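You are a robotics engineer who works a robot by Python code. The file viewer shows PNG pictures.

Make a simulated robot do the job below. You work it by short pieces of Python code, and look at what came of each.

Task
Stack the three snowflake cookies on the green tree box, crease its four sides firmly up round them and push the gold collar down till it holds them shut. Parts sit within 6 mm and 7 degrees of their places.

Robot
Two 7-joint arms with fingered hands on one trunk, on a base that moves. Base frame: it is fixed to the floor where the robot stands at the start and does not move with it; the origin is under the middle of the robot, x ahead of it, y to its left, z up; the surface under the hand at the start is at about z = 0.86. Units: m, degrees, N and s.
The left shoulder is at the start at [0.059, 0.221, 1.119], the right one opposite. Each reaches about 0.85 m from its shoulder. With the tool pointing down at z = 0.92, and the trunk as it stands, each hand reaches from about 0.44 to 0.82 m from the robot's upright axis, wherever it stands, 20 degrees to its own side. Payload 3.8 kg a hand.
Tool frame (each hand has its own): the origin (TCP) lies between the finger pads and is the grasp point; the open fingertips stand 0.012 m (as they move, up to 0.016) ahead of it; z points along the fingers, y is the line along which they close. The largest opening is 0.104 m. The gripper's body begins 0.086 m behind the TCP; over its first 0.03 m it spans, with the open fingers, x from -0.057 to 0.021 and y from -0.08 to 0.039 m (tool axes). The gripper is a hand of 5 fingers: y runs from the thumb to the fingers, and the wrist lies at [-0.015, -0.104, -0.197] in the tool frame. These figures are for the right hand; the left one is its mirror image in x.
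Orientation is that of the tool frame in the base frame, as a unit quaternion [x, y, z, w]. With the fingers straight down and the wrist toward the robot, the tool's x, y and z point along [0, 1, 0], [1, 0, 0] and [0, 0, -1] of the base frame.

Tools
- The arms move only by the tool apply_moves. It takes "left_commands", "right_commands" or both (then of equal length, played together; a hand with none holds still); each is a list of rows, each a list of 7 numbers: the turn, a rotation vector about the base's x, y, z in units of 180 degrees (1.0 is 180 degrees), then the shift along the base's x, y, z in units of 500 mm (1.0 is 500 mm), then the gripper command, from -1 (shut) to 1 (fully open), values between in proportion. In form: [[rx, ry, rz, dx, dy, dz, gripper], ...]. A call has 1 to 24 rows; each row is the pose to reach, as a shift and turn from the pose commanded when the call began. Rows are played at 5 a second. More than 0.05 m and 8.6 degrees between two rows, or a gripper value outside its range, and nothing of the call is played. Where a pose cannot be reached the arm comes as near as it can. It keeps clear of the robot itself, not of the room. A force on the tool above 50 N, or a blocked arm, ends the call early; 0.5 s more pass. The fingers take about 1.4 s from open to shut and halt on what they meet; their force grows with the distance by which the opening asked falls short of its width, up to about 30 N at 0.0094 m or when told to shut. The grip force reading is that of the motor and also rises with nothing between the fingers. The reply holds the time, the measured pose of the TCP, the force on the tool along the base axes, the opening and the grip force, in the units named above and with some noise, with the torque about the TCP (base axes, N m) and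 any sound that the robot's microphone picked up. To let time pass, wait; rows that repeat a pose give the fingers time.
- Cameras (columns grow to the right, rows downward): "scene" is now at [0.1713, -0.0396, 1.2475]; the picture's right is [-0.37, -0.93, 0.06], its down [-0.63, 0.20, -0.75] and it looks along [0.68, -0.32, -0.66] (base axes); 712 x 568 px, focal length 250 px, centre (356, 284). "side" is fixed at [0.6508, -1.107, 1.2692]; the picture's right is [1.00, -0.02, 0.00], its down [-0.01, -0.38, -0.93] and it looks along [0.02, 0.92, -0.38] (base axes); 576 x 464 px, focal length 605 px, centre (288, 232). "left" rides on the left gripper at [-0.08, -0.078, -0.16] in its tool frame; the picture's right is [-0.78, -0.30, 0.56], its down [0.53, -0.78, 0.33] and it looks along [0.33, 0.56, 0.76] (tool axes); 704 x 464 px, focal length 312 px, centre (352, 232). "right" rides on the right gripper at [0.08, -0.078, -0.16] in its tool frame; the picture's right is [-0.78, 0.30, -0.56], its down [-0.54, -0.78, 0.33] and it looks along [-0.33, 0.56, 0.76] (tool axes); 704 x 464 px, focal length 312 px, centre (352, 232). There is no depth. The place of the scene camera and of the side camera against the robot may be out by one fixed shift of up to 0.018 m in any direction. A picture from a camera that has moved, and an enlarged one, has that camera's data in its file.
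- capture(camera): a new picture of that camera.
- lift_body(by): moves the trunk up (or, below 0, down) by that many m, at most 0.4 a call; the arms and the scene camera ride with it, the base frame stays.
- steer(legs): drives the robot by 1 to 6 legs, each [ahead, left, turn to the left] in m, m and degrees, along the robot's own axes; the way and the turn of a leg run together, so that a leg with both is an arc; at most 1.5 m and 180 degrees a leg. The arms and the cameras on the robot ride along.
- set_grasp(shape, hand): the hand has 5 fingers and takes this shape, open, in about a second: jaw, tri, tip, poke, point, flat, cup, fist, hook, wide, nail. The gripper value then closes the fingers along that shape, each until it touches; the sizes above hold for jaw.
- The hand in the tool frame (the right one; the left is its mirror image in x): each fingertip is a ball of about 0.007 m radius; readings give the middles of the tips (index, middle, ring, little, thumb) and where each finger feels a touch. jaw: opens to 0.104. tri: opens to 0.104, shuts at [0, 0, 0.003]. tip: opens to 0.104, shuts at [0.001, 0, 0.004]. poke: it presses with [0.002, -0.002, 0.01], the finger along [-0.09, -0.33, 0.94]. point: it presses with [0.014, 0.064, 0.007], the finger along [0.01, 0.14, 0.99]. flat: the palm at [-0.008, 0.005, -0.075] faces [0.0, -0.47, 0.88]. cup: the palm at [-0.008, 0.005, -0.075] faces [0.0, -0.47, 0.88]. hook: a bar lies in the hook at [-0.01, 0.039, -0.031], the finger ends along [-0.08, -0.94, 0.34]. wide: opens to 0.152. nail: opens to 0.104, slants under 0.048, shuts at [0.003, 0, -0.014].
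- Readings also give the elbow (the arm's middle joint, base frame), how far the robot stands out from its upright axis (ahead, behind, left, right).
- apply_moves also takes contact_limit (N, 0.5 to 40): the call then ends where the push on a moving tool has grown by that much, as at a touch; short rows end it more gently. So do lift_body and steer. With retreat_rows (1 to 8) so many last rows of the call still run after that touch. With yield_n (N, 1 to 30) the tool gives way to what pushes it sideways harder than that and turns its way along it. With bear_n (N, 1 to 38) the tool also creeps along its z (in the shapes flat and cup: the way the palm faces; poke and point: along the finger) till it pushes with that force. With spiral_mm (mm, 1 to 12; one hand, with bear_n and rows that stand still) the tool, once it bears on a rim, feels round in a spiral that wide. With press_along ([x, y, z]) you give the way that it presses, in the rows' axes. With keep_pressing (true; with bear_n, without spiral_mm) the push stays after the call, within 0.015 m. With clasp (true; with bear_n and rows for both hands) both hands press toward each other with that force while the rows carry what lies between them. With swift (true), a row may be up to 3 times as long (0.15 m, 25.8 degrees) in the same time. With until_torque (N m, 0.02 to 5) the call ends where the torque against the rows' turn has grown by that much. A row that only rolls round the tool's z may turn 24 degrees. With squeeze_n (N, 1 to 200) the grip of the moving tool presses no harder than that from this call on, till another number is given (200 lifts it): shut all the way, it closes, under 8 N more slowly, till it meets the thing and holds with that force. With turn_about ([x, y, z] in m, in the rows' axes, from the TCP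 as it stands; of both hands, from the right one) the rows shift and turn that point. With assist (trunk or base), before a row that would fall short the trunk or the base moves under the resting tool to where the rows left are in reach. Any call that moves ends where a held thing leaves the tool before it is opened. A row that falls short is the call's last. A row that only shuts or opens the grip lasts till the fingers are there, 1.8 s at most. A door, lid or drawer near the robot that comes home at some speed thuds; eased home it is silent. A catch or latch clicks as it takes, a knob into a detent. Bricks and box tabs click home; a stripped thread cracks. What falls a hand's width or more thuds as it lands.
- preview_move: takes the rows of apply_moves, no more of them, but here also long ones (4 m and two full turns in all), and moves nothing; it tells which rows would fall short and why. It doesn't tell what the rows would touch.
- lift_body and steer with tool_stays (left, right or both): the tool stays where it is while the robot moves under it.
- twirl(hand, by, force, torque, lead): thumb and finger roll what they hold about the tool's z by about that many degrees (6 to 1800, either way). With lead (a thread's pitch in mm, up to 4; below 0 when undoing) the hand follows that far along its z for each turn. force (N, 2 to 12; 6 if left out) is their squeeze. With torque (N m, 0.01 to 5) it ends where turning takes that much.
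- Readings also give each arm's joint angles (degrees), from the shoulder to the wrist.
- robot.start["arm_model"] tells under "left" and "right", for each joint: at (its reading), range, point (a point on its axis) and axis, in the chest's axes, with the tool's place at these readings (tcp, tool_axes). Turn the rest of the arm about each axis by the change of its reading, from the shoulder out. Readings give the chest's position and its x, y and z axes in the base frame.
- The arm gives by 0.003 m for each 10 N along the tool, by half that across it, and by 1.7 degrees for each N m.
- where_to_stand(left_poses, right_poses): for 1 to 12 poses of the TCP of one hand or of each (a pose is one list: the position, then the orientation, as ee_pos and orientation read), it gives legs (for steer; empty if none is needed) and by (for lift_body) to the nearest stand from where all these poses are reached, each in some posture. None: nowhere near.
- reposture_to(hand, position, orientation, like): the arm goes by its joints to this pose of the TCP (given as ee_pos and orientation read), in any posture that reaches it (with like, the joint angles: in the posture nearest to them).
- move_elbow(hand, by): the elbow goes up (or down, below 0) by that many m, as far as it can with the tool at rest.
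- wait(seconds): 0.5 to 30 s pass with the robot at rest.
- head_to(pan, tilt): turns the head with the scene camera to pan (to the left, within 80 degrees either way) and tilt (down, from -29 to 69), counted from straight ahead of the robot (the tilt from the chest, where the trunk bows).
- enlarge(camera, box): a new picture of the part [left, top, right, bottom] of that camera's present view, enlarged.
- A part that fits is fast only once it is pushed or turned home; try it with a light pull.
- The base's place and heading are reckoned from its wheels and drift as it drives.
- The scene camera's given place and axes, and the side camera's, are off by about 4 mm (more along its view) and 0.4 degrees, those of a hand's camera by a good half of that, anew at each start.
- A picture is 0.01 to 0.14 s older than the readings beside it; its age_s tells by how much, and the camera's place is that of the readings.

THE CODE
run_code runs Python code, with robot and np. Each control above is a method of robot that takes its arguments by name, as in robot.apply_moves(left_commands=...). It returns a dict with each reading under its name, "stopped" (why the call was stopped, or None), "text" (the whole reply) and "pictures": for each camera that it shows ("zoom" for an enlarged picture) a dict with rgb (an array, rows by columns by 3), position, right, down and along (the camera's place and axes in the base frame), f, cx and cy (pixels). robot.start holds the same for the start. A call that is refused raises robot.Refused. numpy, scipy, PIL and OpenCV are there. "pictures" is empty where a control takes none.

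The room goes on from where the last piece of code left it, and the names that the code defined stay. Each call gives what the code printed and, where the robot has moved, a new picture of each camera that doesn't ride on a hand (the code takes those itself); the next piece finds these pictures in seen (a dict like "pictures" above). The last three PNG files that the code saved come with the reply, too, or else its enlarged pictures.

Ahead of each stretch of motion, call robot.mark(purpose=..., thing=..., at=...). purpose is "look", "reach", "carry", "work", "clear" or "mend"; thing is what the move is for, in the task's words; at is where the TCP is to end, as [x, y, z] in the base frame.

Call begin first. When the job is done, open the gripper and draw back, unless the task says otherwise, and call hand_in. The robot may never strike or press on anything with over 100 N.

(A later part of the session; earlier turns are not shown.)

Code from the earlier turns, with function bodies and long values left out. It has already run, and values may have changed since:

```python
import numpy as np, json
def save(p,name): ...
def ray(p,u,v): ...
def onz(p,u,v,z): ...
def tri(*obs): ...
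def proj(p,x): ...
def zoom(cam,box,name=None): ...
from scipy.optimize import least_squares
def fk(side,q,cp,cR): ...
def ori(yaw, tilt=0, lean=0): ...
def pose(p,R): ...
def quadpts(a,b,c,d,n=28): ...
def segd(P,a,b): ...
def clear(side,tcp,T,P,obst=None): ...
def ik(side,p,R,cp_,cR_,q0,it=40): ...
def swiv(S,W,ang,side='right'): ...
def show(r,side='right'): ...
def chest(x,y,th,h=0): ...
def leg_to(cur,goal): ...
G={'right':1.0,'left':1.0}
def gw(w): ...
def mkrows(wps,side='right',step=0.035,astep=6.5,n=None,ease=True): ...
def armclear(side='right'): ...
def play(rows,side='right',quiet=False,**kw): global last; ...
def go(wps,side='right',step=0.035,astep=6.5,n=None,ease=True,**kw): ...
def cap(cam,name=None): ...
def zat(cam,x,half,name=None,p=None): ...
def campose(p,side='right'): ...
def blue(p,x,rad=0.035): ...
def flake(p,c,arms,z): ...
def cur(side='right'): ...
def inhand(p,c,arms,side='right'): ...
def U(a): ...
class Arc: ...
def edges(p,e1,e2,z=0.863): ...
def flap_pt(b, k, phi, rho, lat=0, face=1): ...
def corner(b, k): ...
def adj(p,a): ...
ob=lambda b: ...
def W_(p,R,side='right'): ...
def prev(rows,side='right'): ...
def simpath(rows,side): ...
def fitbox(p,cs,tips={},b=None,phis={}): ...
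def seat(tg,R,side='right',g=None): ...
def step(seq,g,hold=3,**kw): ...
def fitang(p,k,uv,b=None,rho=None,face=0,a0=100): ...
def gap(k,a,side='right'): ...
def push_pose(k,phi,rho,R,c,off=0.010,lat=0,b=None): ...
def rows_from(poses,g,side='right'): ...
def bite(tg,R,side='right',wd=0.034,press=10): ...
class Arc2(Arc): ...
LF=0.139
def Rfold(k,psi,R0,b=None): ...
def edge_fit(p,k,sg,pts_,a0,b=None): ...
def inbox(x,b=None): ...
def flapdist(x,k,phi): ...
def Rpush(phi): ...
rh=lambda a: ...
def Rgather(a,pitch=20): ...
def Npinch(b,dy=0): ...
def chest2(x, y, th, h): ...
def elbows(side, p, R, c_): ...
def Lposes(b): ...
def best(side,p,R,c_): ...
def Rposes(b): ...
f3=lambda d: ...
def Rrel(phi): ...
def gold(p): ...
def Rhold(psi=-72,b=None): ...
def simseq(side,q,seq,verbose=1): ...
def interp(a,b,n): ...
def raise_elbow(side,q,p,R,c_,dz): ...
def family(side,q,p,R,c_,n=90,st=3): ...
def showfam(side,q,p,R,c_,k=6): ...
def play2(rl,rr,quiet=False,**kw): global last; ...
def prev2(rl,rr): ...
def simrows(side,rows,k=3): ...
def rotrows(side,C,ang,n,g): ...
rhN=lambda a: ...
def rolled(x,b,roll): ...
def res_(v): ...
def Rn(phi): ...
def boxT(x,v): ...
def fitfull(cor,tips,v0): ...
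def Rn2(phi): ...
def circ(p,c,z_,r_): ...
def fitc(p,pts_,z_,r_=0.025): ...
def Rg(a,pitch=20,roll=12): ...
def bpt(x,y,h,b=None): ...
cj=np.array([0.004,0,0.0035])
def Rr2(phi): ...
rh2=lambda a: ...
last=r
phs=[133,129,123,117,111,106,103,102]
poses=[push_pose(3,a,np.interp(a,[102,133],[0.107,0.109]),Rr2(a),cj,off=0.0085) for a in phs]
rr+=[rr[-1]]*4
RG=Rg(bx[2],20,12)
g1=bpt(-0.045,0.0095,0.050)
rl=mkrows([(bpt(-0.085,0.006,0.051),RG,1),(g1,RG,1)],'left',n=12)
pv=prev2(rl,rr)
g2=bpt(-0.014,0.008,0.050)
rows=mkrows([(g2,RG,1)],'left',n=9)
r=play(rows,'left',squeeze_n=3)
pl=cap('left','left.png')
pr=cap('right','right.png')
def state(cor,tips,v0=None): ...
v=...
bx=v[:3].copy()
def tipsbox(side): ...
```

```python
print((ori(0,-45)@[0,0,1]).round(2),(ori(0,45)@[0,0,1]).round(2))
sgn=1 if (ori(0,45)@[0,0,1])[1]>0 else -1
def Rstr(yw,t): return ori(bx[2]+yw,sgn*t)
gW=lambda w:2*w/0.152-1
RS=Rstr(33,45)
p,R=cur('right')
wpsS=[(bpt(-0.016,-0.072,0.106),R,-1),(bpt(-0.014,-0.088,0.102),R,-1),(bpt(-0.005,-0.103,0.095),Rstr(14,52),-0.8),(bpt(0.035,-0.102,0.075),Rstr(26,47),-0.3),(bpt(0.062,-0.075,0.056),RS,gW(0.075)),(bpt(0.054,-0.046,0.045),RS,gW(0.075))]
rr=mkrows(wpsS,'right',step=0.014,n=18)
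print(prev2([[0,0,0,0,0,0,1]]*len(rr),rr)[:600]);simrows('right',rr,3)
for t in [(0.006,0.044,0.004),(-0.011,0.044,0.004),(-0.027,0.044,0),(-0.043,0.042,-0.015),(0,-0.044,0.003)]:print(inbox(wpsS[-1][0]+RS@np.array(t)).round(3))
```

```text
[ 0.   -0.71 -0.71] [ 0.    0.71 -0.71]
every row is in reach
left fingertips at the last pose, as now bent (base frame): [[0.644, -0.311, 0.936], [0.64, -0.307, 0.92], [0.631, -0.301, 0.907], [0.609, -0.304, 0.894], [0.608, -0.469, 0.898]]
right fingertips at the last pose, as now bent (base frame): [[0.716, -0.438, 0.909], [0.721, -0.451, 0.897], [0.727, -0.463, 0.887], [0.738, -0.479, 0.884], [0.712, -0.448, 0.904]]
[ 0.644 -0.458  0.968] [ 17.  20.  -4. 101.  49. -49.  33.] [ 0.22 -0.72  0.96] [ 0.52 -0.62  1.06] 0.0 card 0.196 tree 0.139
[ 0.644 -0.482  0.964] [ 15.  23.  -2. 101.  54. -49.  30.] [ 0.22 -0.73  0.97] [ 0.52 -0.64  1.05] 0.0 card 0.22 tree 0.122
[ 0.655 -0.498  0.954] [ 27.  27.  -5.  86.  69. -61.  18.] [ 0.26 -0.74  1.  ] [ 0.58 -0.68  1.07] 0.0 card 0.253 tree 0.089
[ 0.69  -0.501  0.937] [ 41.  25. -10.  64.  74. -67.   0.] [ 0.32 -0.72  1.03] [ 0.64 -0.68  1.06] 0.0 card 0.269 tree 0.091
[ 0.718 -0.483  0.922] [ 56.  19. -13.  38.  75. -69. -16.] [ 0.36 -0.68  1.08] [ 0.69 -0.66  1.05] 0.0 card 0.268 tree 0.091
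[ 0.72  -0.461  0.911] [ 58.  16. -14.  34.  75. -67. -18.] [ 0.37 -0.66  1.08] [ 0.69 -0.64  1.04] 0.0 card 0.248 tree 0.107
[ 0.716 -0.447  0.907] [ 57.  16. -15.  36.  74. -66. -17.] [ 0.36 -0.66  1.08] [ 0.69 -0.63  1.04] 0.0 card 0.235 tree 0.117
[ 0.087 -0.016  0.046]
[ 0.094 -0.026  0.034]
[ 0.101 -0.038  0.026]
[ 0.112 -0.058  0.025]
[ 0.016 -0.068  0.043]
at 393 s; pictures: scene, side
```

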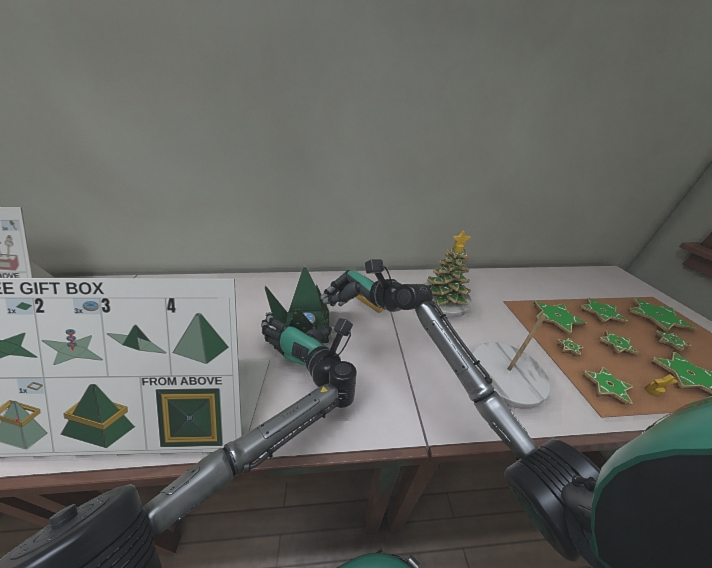

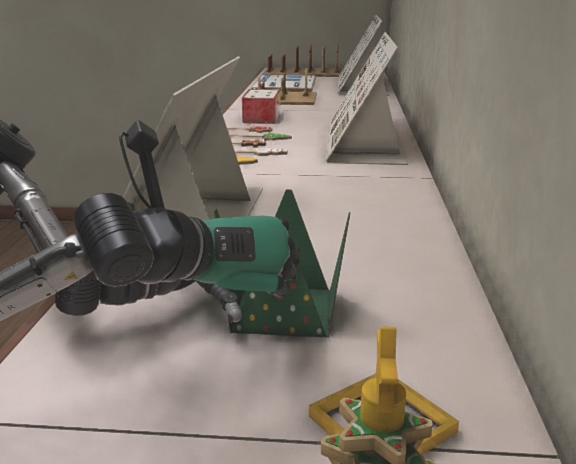

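```python
robot.mark(purpose='work',thing='sides of the tree box',at=[float(v) for v in bpt(0.026,-0.044,0.045)])
r=play(rr,'right',squeeze_n=3)
pl=cap('left','left.png');pr=cap('right','right.png');zs_=zoom('scene',[245,262,385,374],'z2.png')
tipsbox('right');print(r.get('right_touch'),r.get('left_touch'))
```

```text
stopped None; t 397.2; right_ee_pos [0.715, -0.4465, 0.9051]; right_orientation [0.485, 0.786, 0.199, -0.328]; right_contact_force [0.4, -0.2, 0.0]; right_wrist_torque [0.01, 0.04, 0.0]; right_gripper_width 0.0731; right_gripper_force 0.0; right_joint angles [56.5, 15.2, -13.9, 35.9, 73.4, -66.2, -16.6]; right_elbow [0.3672, -0.6609, 1.0741]; 
  extra {"right joints allow a turn about the tool's z of": [70.0, -10.0]} clear {'up': 0.31, 'fore': 0.289, 'hand': 0.233, 'cam': 0.242, 'elbow': 0.3}
right TCP [ 0.0523 -0.0466  0.0444]
[[ 0.0853 -0.0162  0.045 ]
 [ 0.0924 -0.0282  0.0326]
 [ 0.1009 -0.0395  0.0246]
 [ 0.114  -0.0549  0.0236]
 [ 0.0124 -0.0695  0.0423]]
None None
at 397 s; pictures: scene, side, left.png, right.png, z2.png
```

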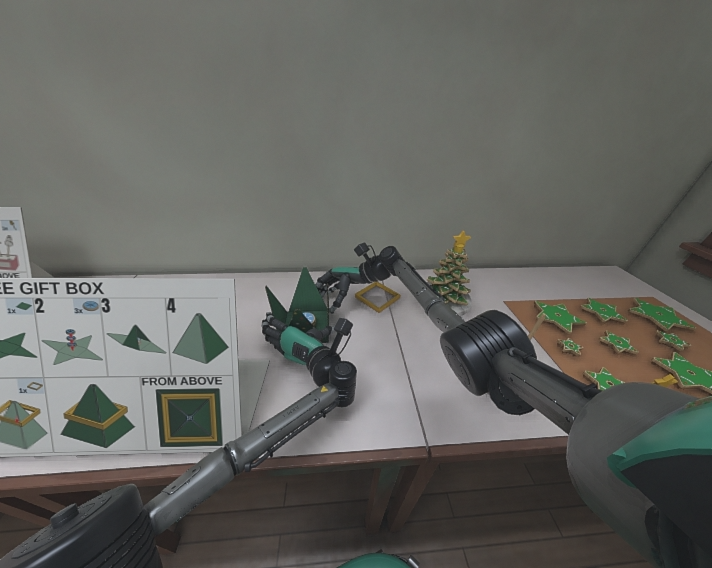

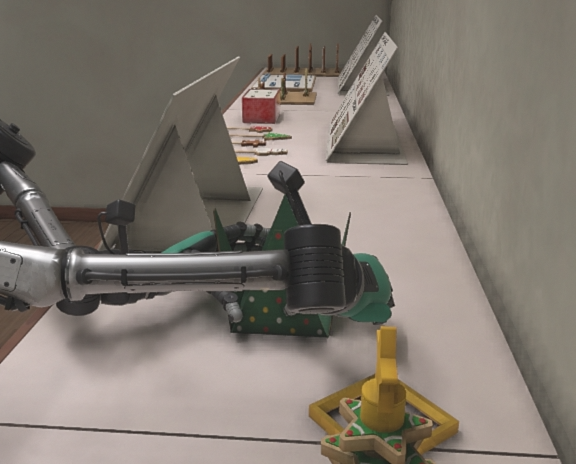

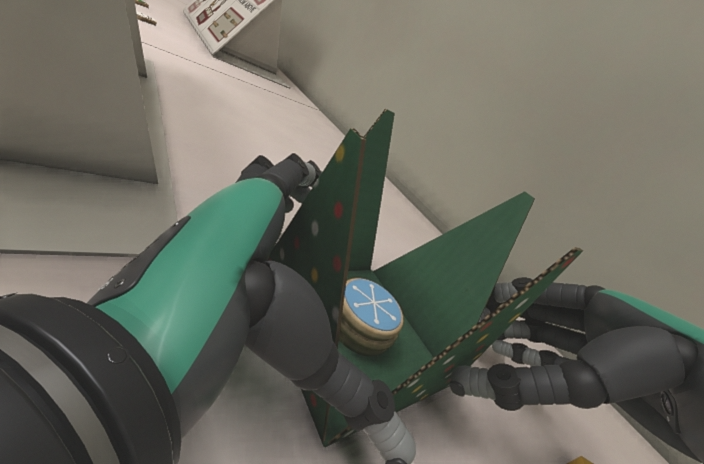

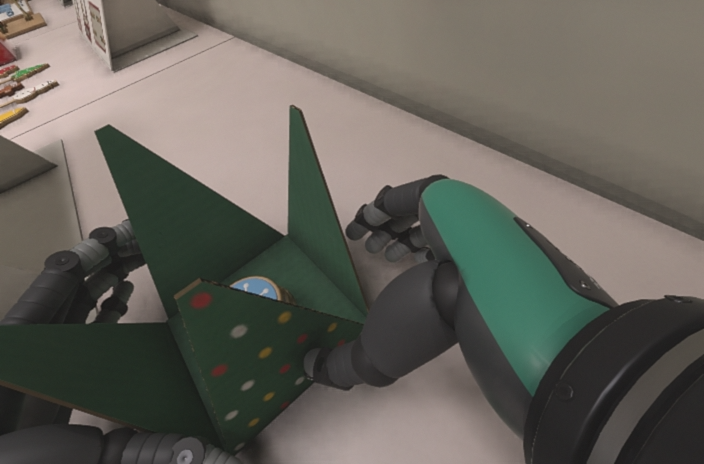

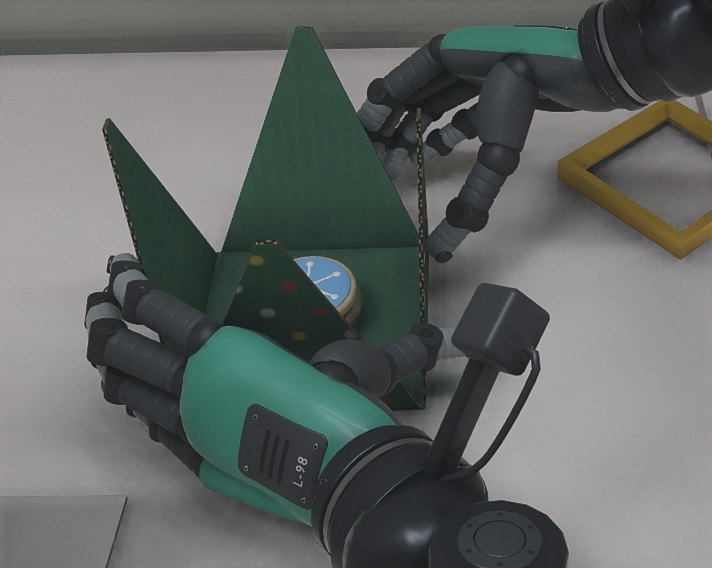

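```python
n=10;u=0.5-0.5*np.cos(np.pi*np.arange(1,n+1)/n)
dR=-0.030*U(bx[2])+0.003*U(bx[2]+90);dL=0.010*U(bx[2])
g0=G['right']
rr=[[0,0,0,*(dR*t/.5),g0+(gW(0.056)-g0)*t] for t in u];rl=[[0,0,0,*(dL*t/.5),1] for t in u]
r=play2(rl,rr,squeeze_n=3)
print(r.get('right_touch'),r.get('left_touch'))
pl=cap('left','left.png');pr=cap('right','right.png');zs_=zoom('scene',[245,262,385,374],'z2.png')
```

```text
stopped None; t 399.7; left_ee_pos [0.6474, -0.3906, 0.9091]; left_orientation [0.139, 0.807, 0.023, 0.573]; left_contact_force [-0.4, -0.2, 0.3]; left_wrist_torque [0.02, -0.03, 0.0]; left_gripper_width 0.1514; left_gripper_force 0.1; left_joint angles [49.0, -4.9, -80.6, 60.6, -37.8, -82.1, 168.6]; left_elbow [0.2337, -0.2168, 1.0269]; 
stopped None; t 399.7; right_ee_pos [0.6858, -0.4418, 0.9063]; right_orientation [0.486, 0.785, 0.199, -0.328]; right_contact_force [0.1, -0.7, 1.0]; right_wrist_torque [0.01, -0.03, -0.03]; right_gripper_width 0.0515; right_gripper_force 1.2; right_joint angles [46.4, 17.9, -13.9, 53.8, 72.1, -66.8, -7.7]; right_elbow [0.3348, -0.6769, 1.0406]; 
{'up': 0.141, 'fore': 0.05, 'hand': 0.057, 'cam': 0.129, 'elbow': 0.131} {'up': 0.335, 'fore': 0.292, 'hand': 0.213, 'cam': 0.222, 'elbow': 0.325}
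[[0.0081, 0.0275, 0.0076], None, None, None, [0.0027, -0.0269, 0.0082]] None
at 400 s; pictures: scene, side, left.png, right.png, z2.png
```

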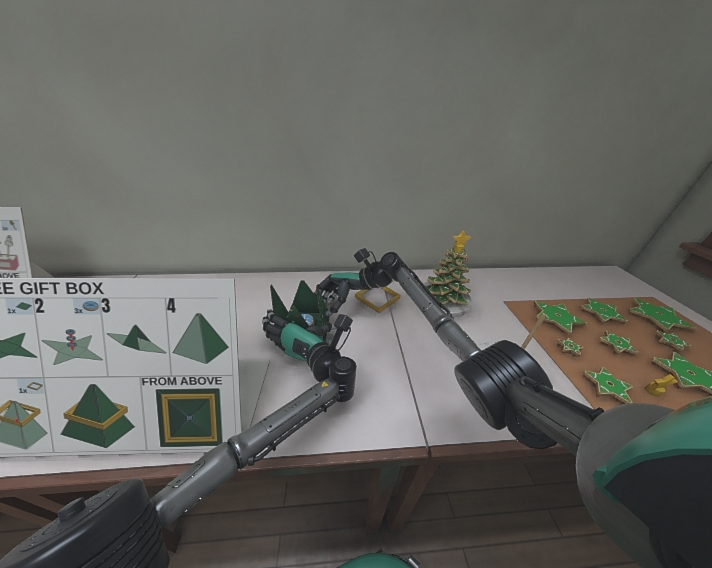

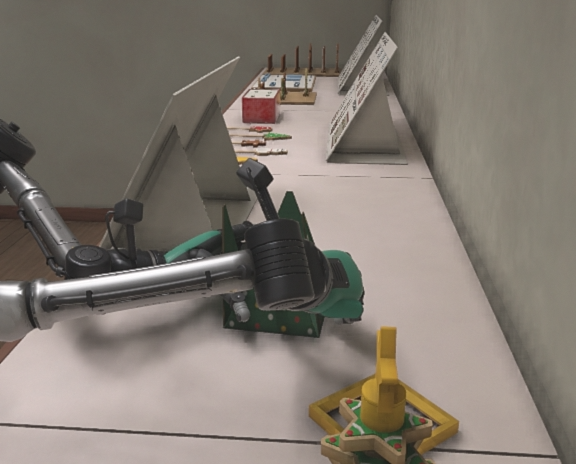

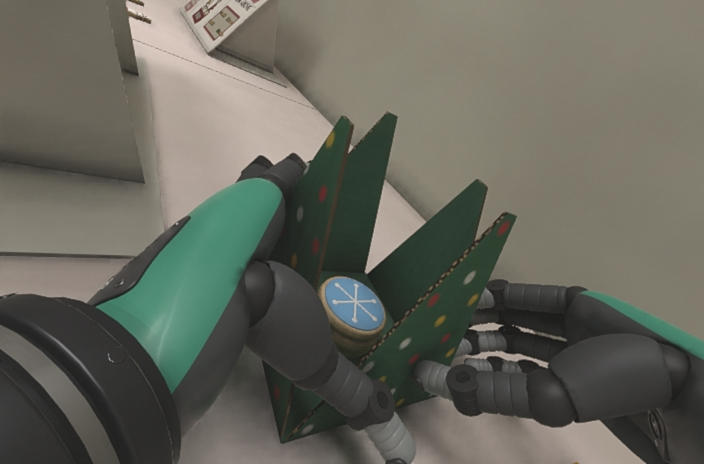

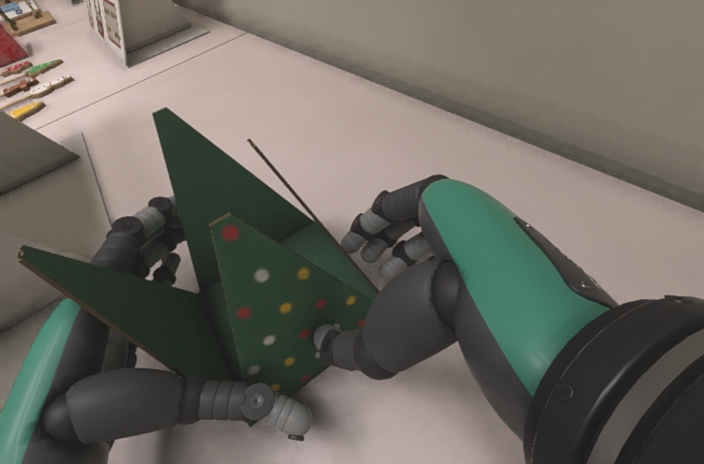

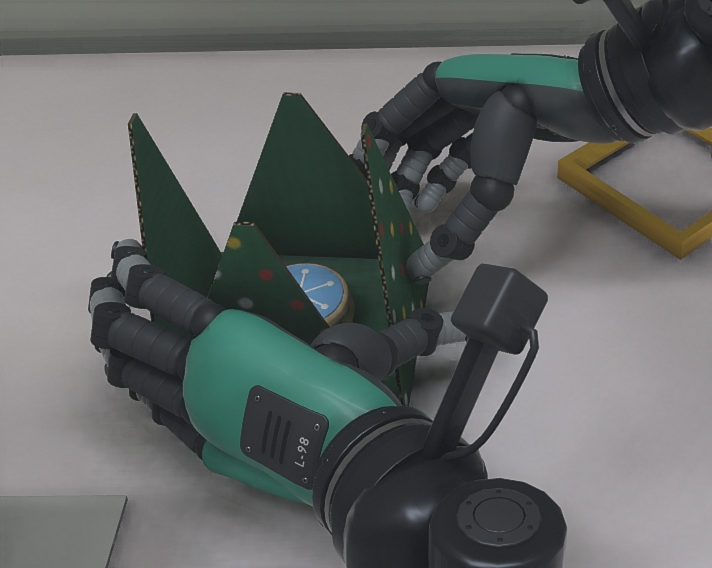

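```python
v=state([(pr,0,(314,222)),(pl,0,(368,274)),(pl,2,(282,442))],
 [(pr,0,(250,141)),(pr,1,(160,110)),(pr,2,(21,254)),(pr,3,(220,219)),(pl,0,(481,182)),(pl,1,(392,114)),(pl,2,(348,120)),(pl,3,(509,214))],[*bx,0,0,100,85,92,97])
bx=v[:3].copy();tipsbox('left');tipsbox('right')
```

```text
box [  0.6604  -0.3913 -11.5599] F L N R [102.7  86.   85.5  98.1] [ 1.1 -1.8 -2.1  0.6  1.2 -0.4 -0.8  0.3 -2.1 -1.8 -4.  -3.3 -2.9 -2.1
  1.4  2.2  1.   1.4  1.8  2.2  1.9  0.8]
left TCP [-0.0131 -0.0037  0.0494]
[[-0.025   0.0751  0.0767]
 [-0.0291  0.0791  0.0607]
 [-0.0387  0.0821  0.0467]
 [-0.0598  0.0749  0.0339]
 [-0.0267 -0.0853  0.0385]]
right TCP [ 0.0347 -0.0443  0.0452]
[[ 0.0562 -0.0185  0.0468]
 [ 0.0664 -0.0269  0.0354]
 [ 0.0685 -0.0409  0.0247]
 [ 0.0832 -0.0556  0.0236]
 [ 0.01   -0.0616  0.0431]]
at 400 s; pictures: none, as the robot has not moved
```

```python
n=7;u=0.5-0.5*np.cos(np.pi*np.arange(1,n+1)/n)
dL=0.005*U(bx[2])+0.001*U(bx[2]+90)
rl=[[0,0,-4*t/180,*(dL*t/.5),1+(gW(0.122)-1)*max(0,(t-0.2)/0.8)] for t in u];rl+=[rl[-1]]*3
r=play(rl,'left',squeeze_n=3)
print(r.get('right_touch'),r.get('left_touch'))
pl=cap('left','left.png');pr=cap('right','right.png');zs_=zoom('scene',[245,262,385,374],'z2.png')
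```

```text
stopped stopped in row 6 (right hand): the held thing left the tool; the commanded pose is now the measured one; t 401.2; left_ee_pos [0.6514, -0.3921, 0.9093]; left_orientation [0.156, 0.804, 0.011, 0.574]; left_contact_force [-0.9, 0.3, 1.0]; left_wrist_torque [-0.01, 0.05, 0.01]; left_gripper_width 0.1471; left_gripper_force 2.9; left_joint angles [49.2, -3.2, -80.7, 62.2, -37.6, -79.6, 168.2]; left_elbow [0.2363, -0.2103, 1.0261]; 
  extra {'left_touch': [[-0.0118, 0.0365, -0.0626], None, None, None, None], "left joints allow a turn about the tool's z of": [210.0, -40.0], 'stopped in row 6 (right hand)': 'the held thing left the tool; the commanded pose is now the measured one'} clear {'up': 0.143, 'fore': 0.044, 'hand': 0.053, 'cam': 0.124, 'elbow': 0.133}
None [[-0.0118, 0.0365, -0.0626], None, None, None, None]
at 401 s; pictures: scene, side, left.png, right.png, z2.png
```

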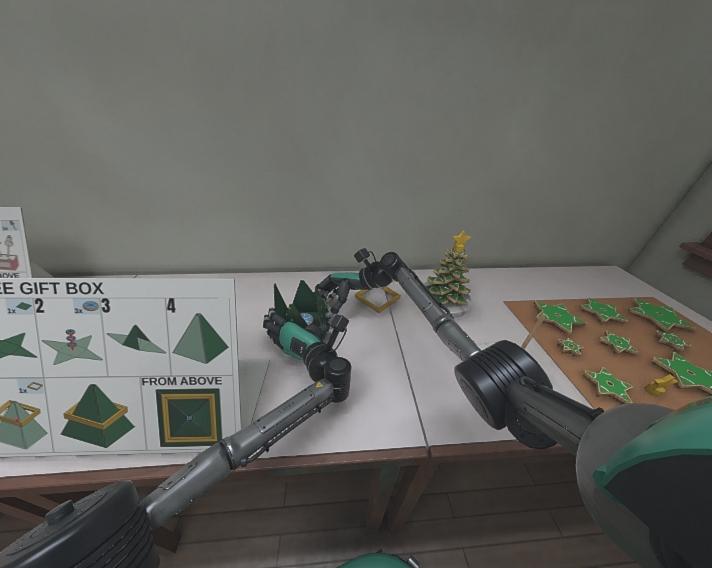

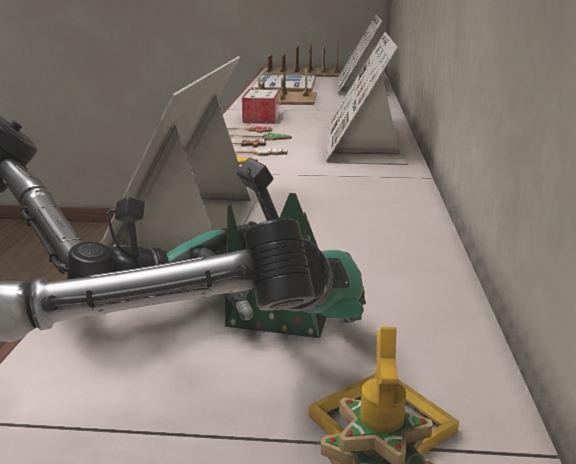

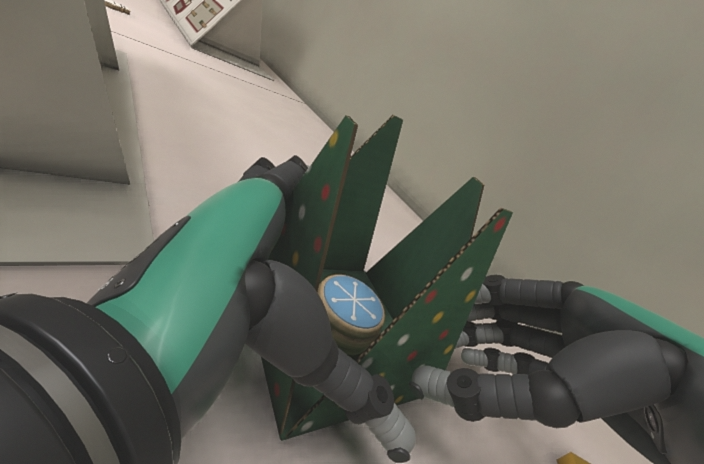

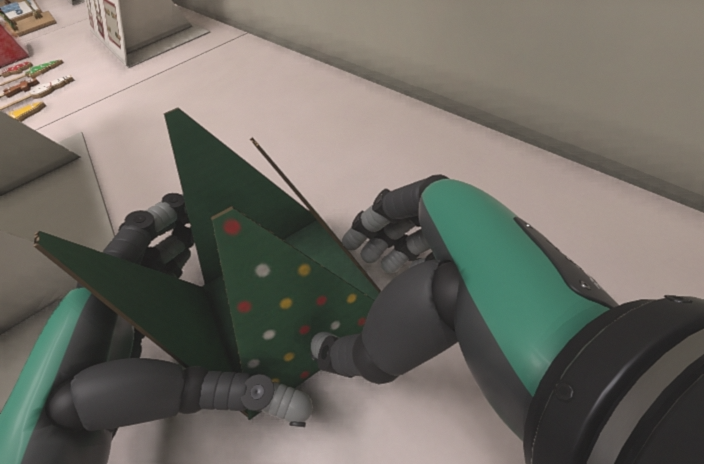

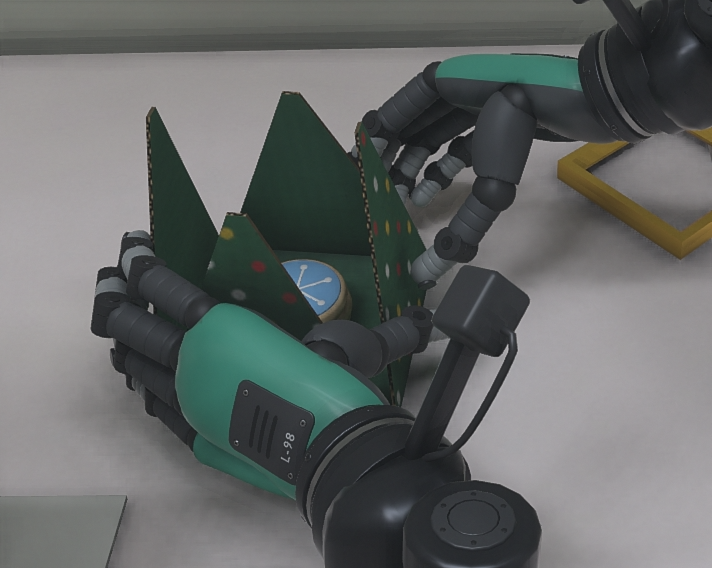

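```python
v=state([(pr,0,(318,220)),(pl,0,(367,272)),(pl,2,(281,439))],
 [(pr,0,(253,140)),(pr,1,(172,111)),(pr,2,(37,239)),(pr,3,(222,213)),(pl,0,(478,180)),(pl,1,(397,118)),(pl,2,(351,120)),(pl,3,(505,211))],[*bx,0,0,100,85,92,97])
bx=v[:3].copy();tipsbox('left')
r=play([[0,0,0,0,0,0,gW(0.124)]],'left',squeeze_n=3)
print(r.get('right_touch'),r.get('left_touch'))
pl=cap('left','left.png');pr=cap('right','right.png');zs_=zoom('scene',[245,262,385,374],'z2.png')
```

```text
box [  0.6637  -0.3897 -13.7373] F L N R [103.4  90.2  86.6  98.6] [ 1.9 -2.3 -1.9  0.7  1.3  1.5 -1.5  0.  -2.2 -1.7 -3.7 -3.4 -3.4 -2.8
  2.1  0.7  2.8 -0.4  2.5 -0.7  3.6 -1.5]
left TCP [-0.0117 -0.0041  0.0479]
[[-0.0211  0.0717  0.0723]
 [-0.0258  0.0761  0.0577]
 [-0.0315  0.074   0.0422]
 [-0.0559  0.0729  0.0324]
 [-0.0227 -0.0825  0.0362]]
stopped None; t 401.9; left_ee_pos [0.6513, -0.3921, 0.9093]; left_orientation [0.156, 0.804, 0.011, 0.574]; left_contact_force [-0.6, 0.3, 0.4]; left_wrist_torque [0.01, 0.03, -0.02]; left_gripper_width 0.1442; left_gripper_force 3.2; left_joint angles [49.2, -3.2, -80.7, 62.2, -37.6, -79.6, 168.2]; left_elbow [0.2363, -0.2103, 1.0261]; 
  extra {'left_mean force': [-0.43, 0.28, 0.53], 'left_touch': [[-0.011, 0.0364, -0.0611], None, None, None, None], 'right_mean force': [0.09, 0.13, 0.11], 'right_touch': [[0.0083, 0.0307, 0.0088], None, None, None, None], "left joints allow a turn about the tool's z of": [210.0, -40.0]} clear {'up': 0.143, 'fore': 0.044, 'hand': 0.053, 'cam': 0.123, 'elbow': 0.133}
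[[0.0083, 0.0307, 0.0088], None, None, None, None] [[-0.011, 0.0364, -0.0611], None, None, None, None]
at 402 s; pictures: scene, side, left.png, right.png, z2.png
```

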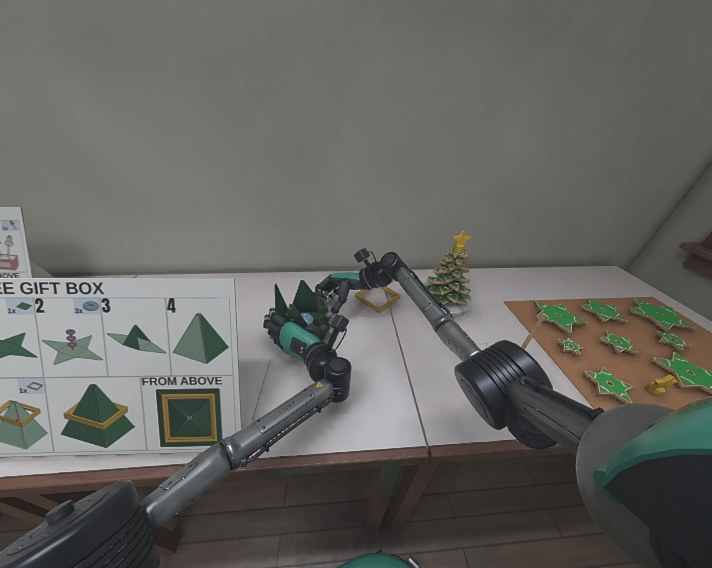

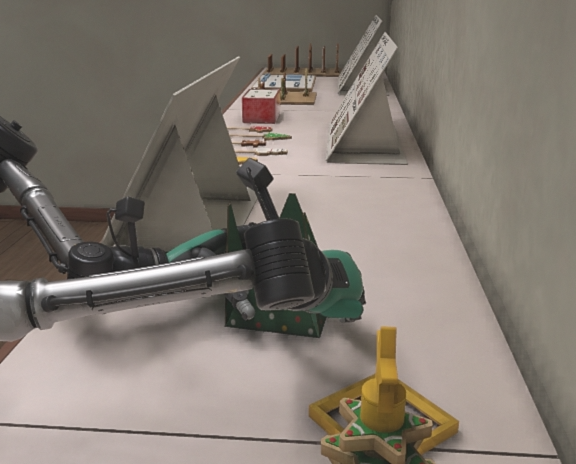

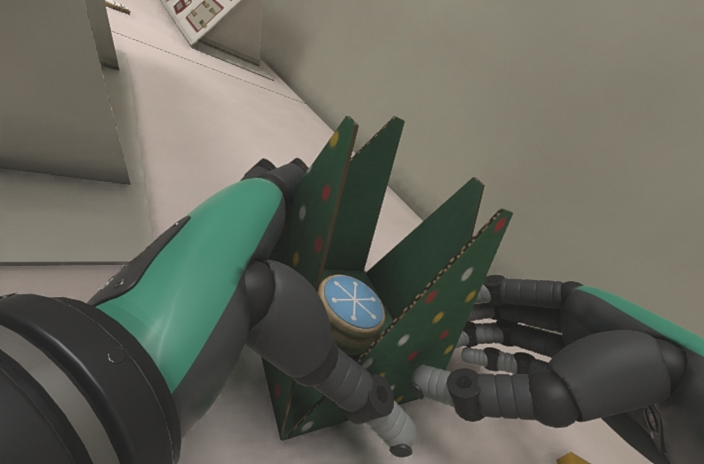

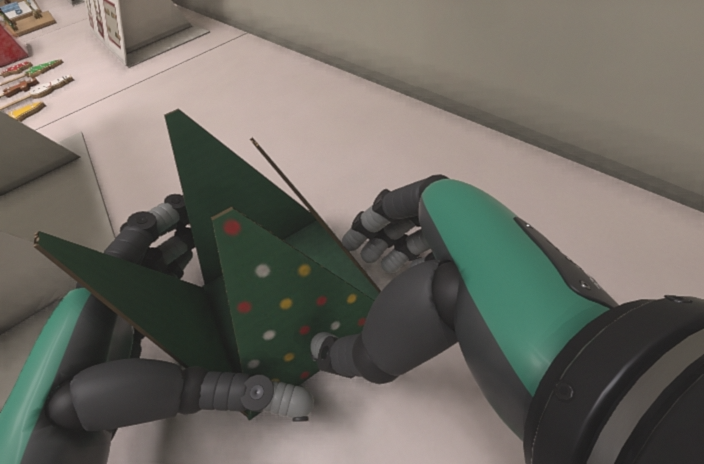

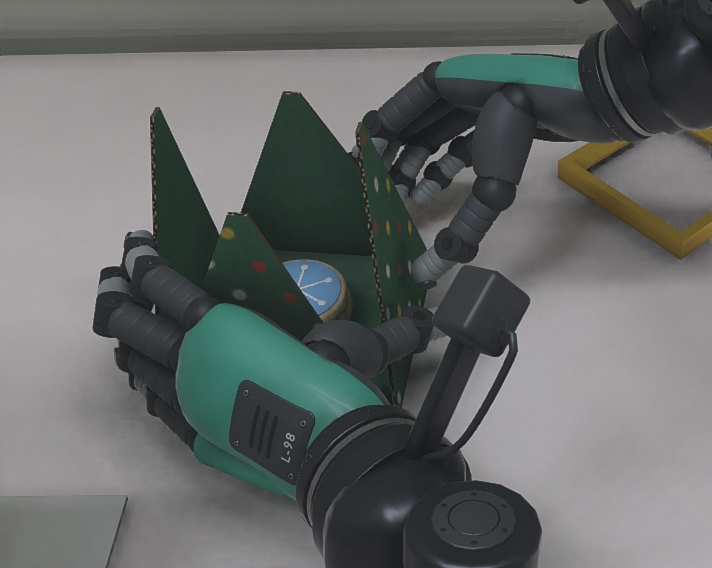

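```python
r=play([[0,0,0,0,0,0,gW(0.122)]]*3,'left',squeeze_n=8)
print(r.get('right_touch'),r.get('left_touch'))
pl=cap('left','left.png');pr=cap('right','right.png');zs_=zoom('scene',[245,262,385,374],'z2.png')
```

```text
stopped None; t 403.0; left_ee_pos [0.6513, -0.392, 0.9093]; left_orientation [0.155, 0.804, 0.01, 0.574]; left_contact_force [-0.6, 0.7, 1.8]; left_wrist_torque [-0.06, 0.01, 0.0]; left_gripper_width 0.1386; left_gripper_force 5.2; left_joint angles [49.2, -3.2, -80.7, 62.2, -37.6, -79.6, 168.2]; left_elbow [0.2363, -0.2103, 1.0261]; 
  extra {'left_mean force': [-0.36, 0.66, 0.82], 'left_touch': [[-0.0113, 0.0363, -0.0615], None, None, None, None], 'right_mean force': [0.34, -0.26, 0.36], 'right_touch': [[0.0084, 0.0309, 0.0084], None, None, None, None], "left joints allow a turn about the tool's z of": [210.0, -40.0]} clear {'up': 0.143, 'fore': 0.044, 'hand': 0.053, 'cam': 0.123, 'elbow': 0.133}
[[0.0084, 0.0309, 0.0084], None, None, None, None] [[-0.0113, 0.0363, -0.0615], None, None, None, None]
at 404 s; pictures: scene, side, left.png, right.png, z2.png
```

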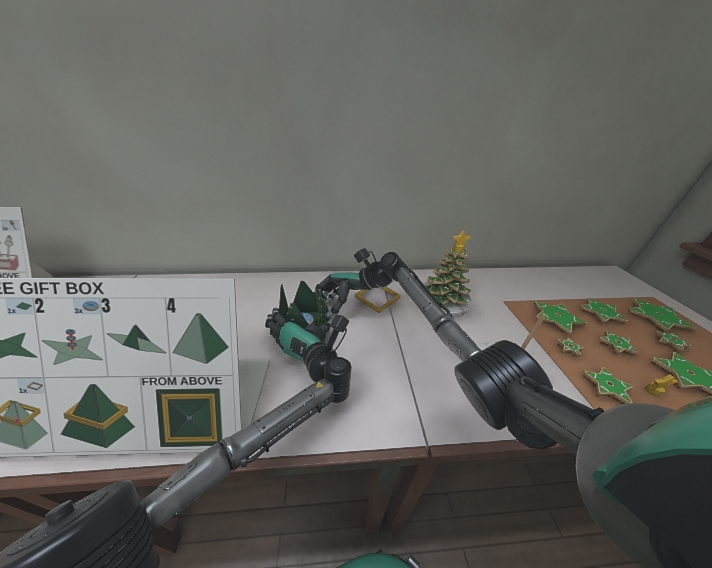

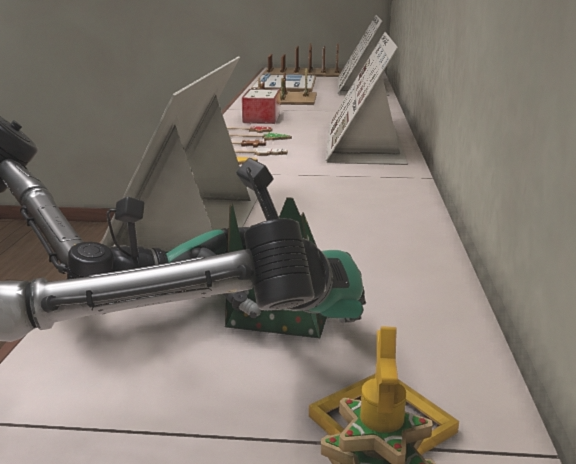

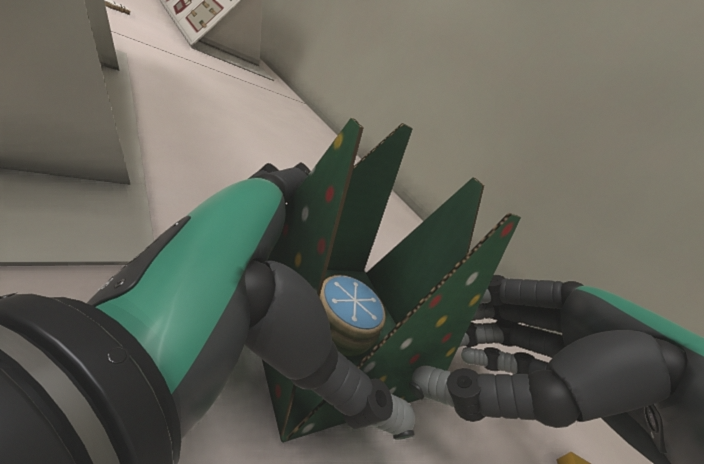

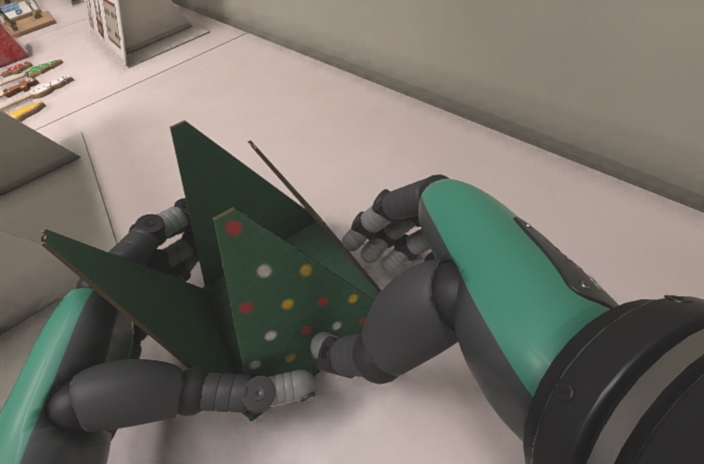

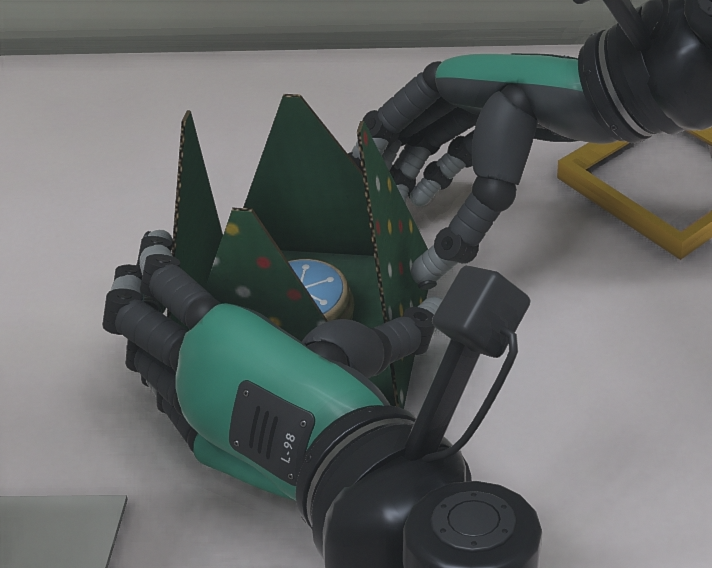

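```python
r=robot.wait(seconds=0.5);last=r;print(r['left_gripper_width'],r['left_gripper_force'],r.get('left_touch'),r.get('right_touch'),r['left_mean force'])
pl=cap('left','left.png');pr=cap('right','right.png')
tipsbox('left');tipsbox('right')
```

```text
0.1268 5.1 [[-0.0118, 0.0345, -0.0601], None, None, None, None] [[0.0084, 0.03, 0.0069], None, None, None, None] [-0.43, 0.55, 0.63]
left TCP [-0.0118 -0.0042  0.0479]
[[-0.0139  0.061   0.0688]
 [-0.0194  0.0663  0.0531]
 [-0.0245  0.0667  0.0364]
 [-0.0489  0.0644  0.0287]
 [-0.0147 -0.0681  0.0359]]
right TCP [ 0.0336 -0.0453  0.0453]
[[ 0.0562 -0.017   0.0465]
 [ 0.0646 -0.0267  0.0355]
 [ 0.0732 -0.0358  0.0256]
 [ 0.0871 -0.0498  0.0238]
 [ 0.0044 -0.0668  0.0441]]
at 404 s; pictures: scene, side, left.png, right.png
```

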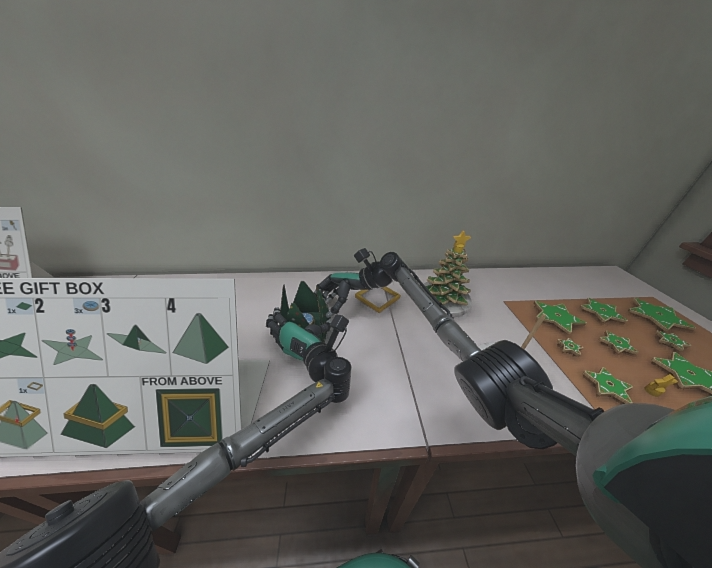

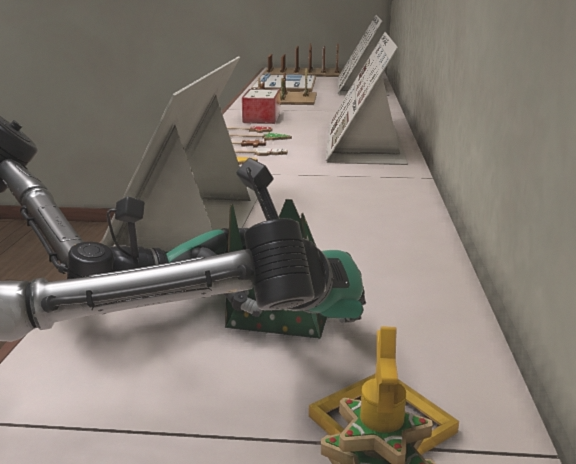

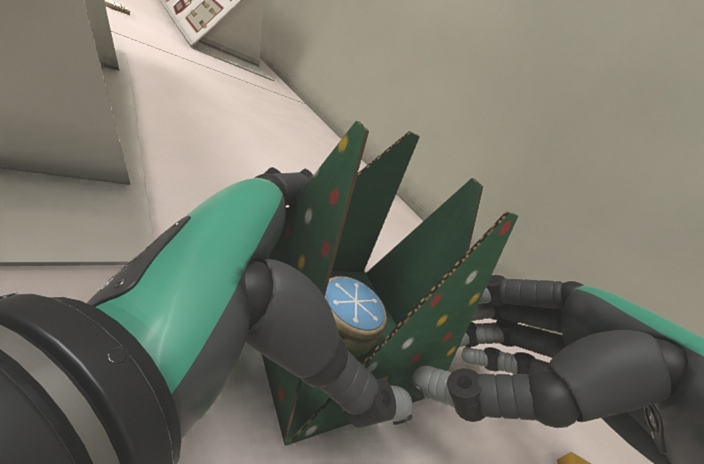

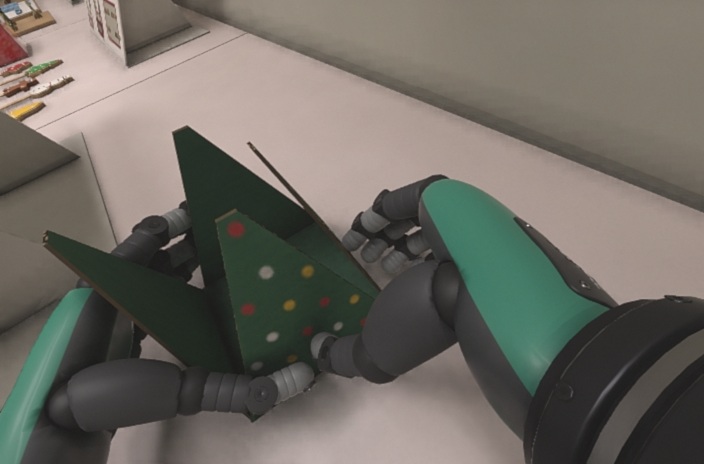

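```python
v=state([(pr,0,(316,223)),(pl,0,(366,274)),(pl,2,(286,444))],
 [(pr,0,(250,144)),(pr,1,(180,129)),(pr,2,(46,239)),(pr,3,(226,214)),(pl,0,(477,181)),(pl,1,(413,134)),(pl,2,(362,125)),(pl,3,(512,214))],[*bx,0,0,100,95,92,97])
bx=v[:3].copy();tipsbox('left')
p,R=cur('left');print('index base touch',inbox(p+R@np.array(last['left_touch'][0])))
zs_=zoom('scene',[245,262,385,374],'z2.png')
```

```text
box [  0.6636  -0.3913 -12.4932] F L N R [104.3  98.4  88.   98.1] [ 2.9 -4.7 -1.4 -1.2  1.3  1.7 -1.6 -0.3 -2.4 -1.  -4.2 -3.9 -3.3 -1.6
  1.8  0.6  3.   0.1  2.7  0.3  2.6 -0.9]
left TCP [-0.0122 -0.0024  0.0479]
[[-0.0129  0.0628  0.0688]
 [-0.0182  0.0683  0.0531]
 [-0.0233  0.0687  0.0364]
 [-0.0478  0.067   0.0287]
 [-0.0165 -0.0663  0.0359]]
index base touch [-0.0638  0.0264  0.0861]
at 404 s; pictures: z2.png
```

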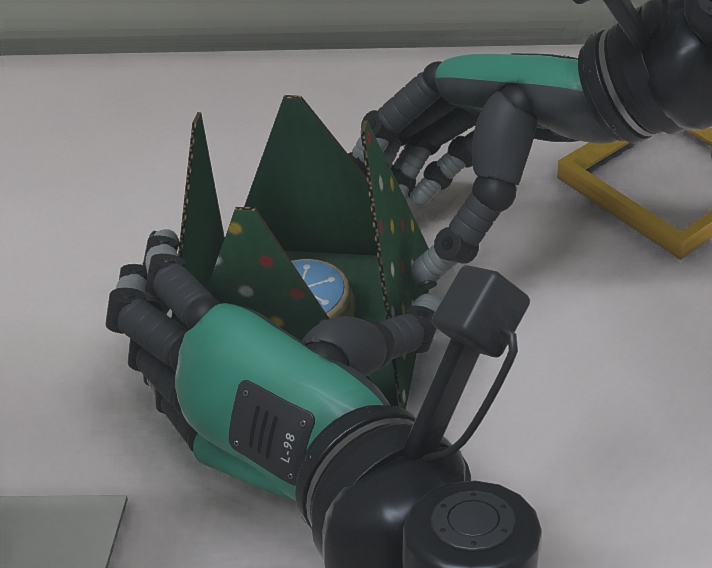

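```python
n=6;u=0.5-0.5*np.cos(np.pi*np.arange(1,n+1)/n)
dL=0.012*U(bx[2])+np.array([0,0,-0.001]);dR=-0.009*U(bx[2]+90)+np.array([0,0,-0.007])+0.001*U(bx[2])
rl=[[0,0,0,*(dL*t/.5),gW(0.122)] for t in u];rr=[[0,0,0,*(dR*min(1,t*1.5)/.5),G['right']] for t in u]
r=play2(rl,rr)
print(r['left_gripper_width'],r.get('right_touch'),r.get('left_touch'))
pl=cap('left','left.png');pr=cap('right','right.png');zs_=zoom('scene',[245,262,385,374],'z2.png')
```

```text
stopped None; t 405.8; left_ee_pos [0.6622, -0.3955, 0.907]; left_orientation [0.158, 0.804, 0.01, 0.573]; left_contact_force [-4.1, 1.1, 0.2]; left_wrist_torque [-0.01, 0.09, -0.29]; left_gripper_width 0.1166; left_gripper_force 0.7; left_joint angles [49.9, -5.3, -80.4, 58.1, -37.6, -77.5, 168.9]; left_elbow [0.2406, -0.2204, 1.0284]; 
stopped None; t 405.8; right_ee_pos [0.6874, -0.4515, 0.8993]; right_orientation [0.485, 0.785, 0.2, -0.328]; right_contact_force [4.3, 0.0, 1.1]; right_wrist_torque [0.0, -0.01, 0.04]; right_gripper_width 0.0553; right_gripper_force 0.1; right_joint angles [46.4, 18.3, -13.2, 52.1, 72.9, -66.9, -9.9]; right_elbow [0.3397, -0.6821, 1.0409]; 
{'up': 0.14, 'fore': 0.043, 'hand': 0.056, 'cam': 0.127, 'elbow': 0.13} {'up': 0.337, 'fore': 0.301, 'hand': 0.219, 'cam': 0.233, 'elbow': 0.327}
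0.1166 [[0.0073, 0.0305, 0.0078], None, None, None, [0.0027, -0.0365, 0.012]] [[-0.0109, 0.0321, -0.0566], None, None, None, [-0.0016, -0.0651, 0.0038]]
at 406 s; pictures: scene, side, left.png, right.png, z2.png
```

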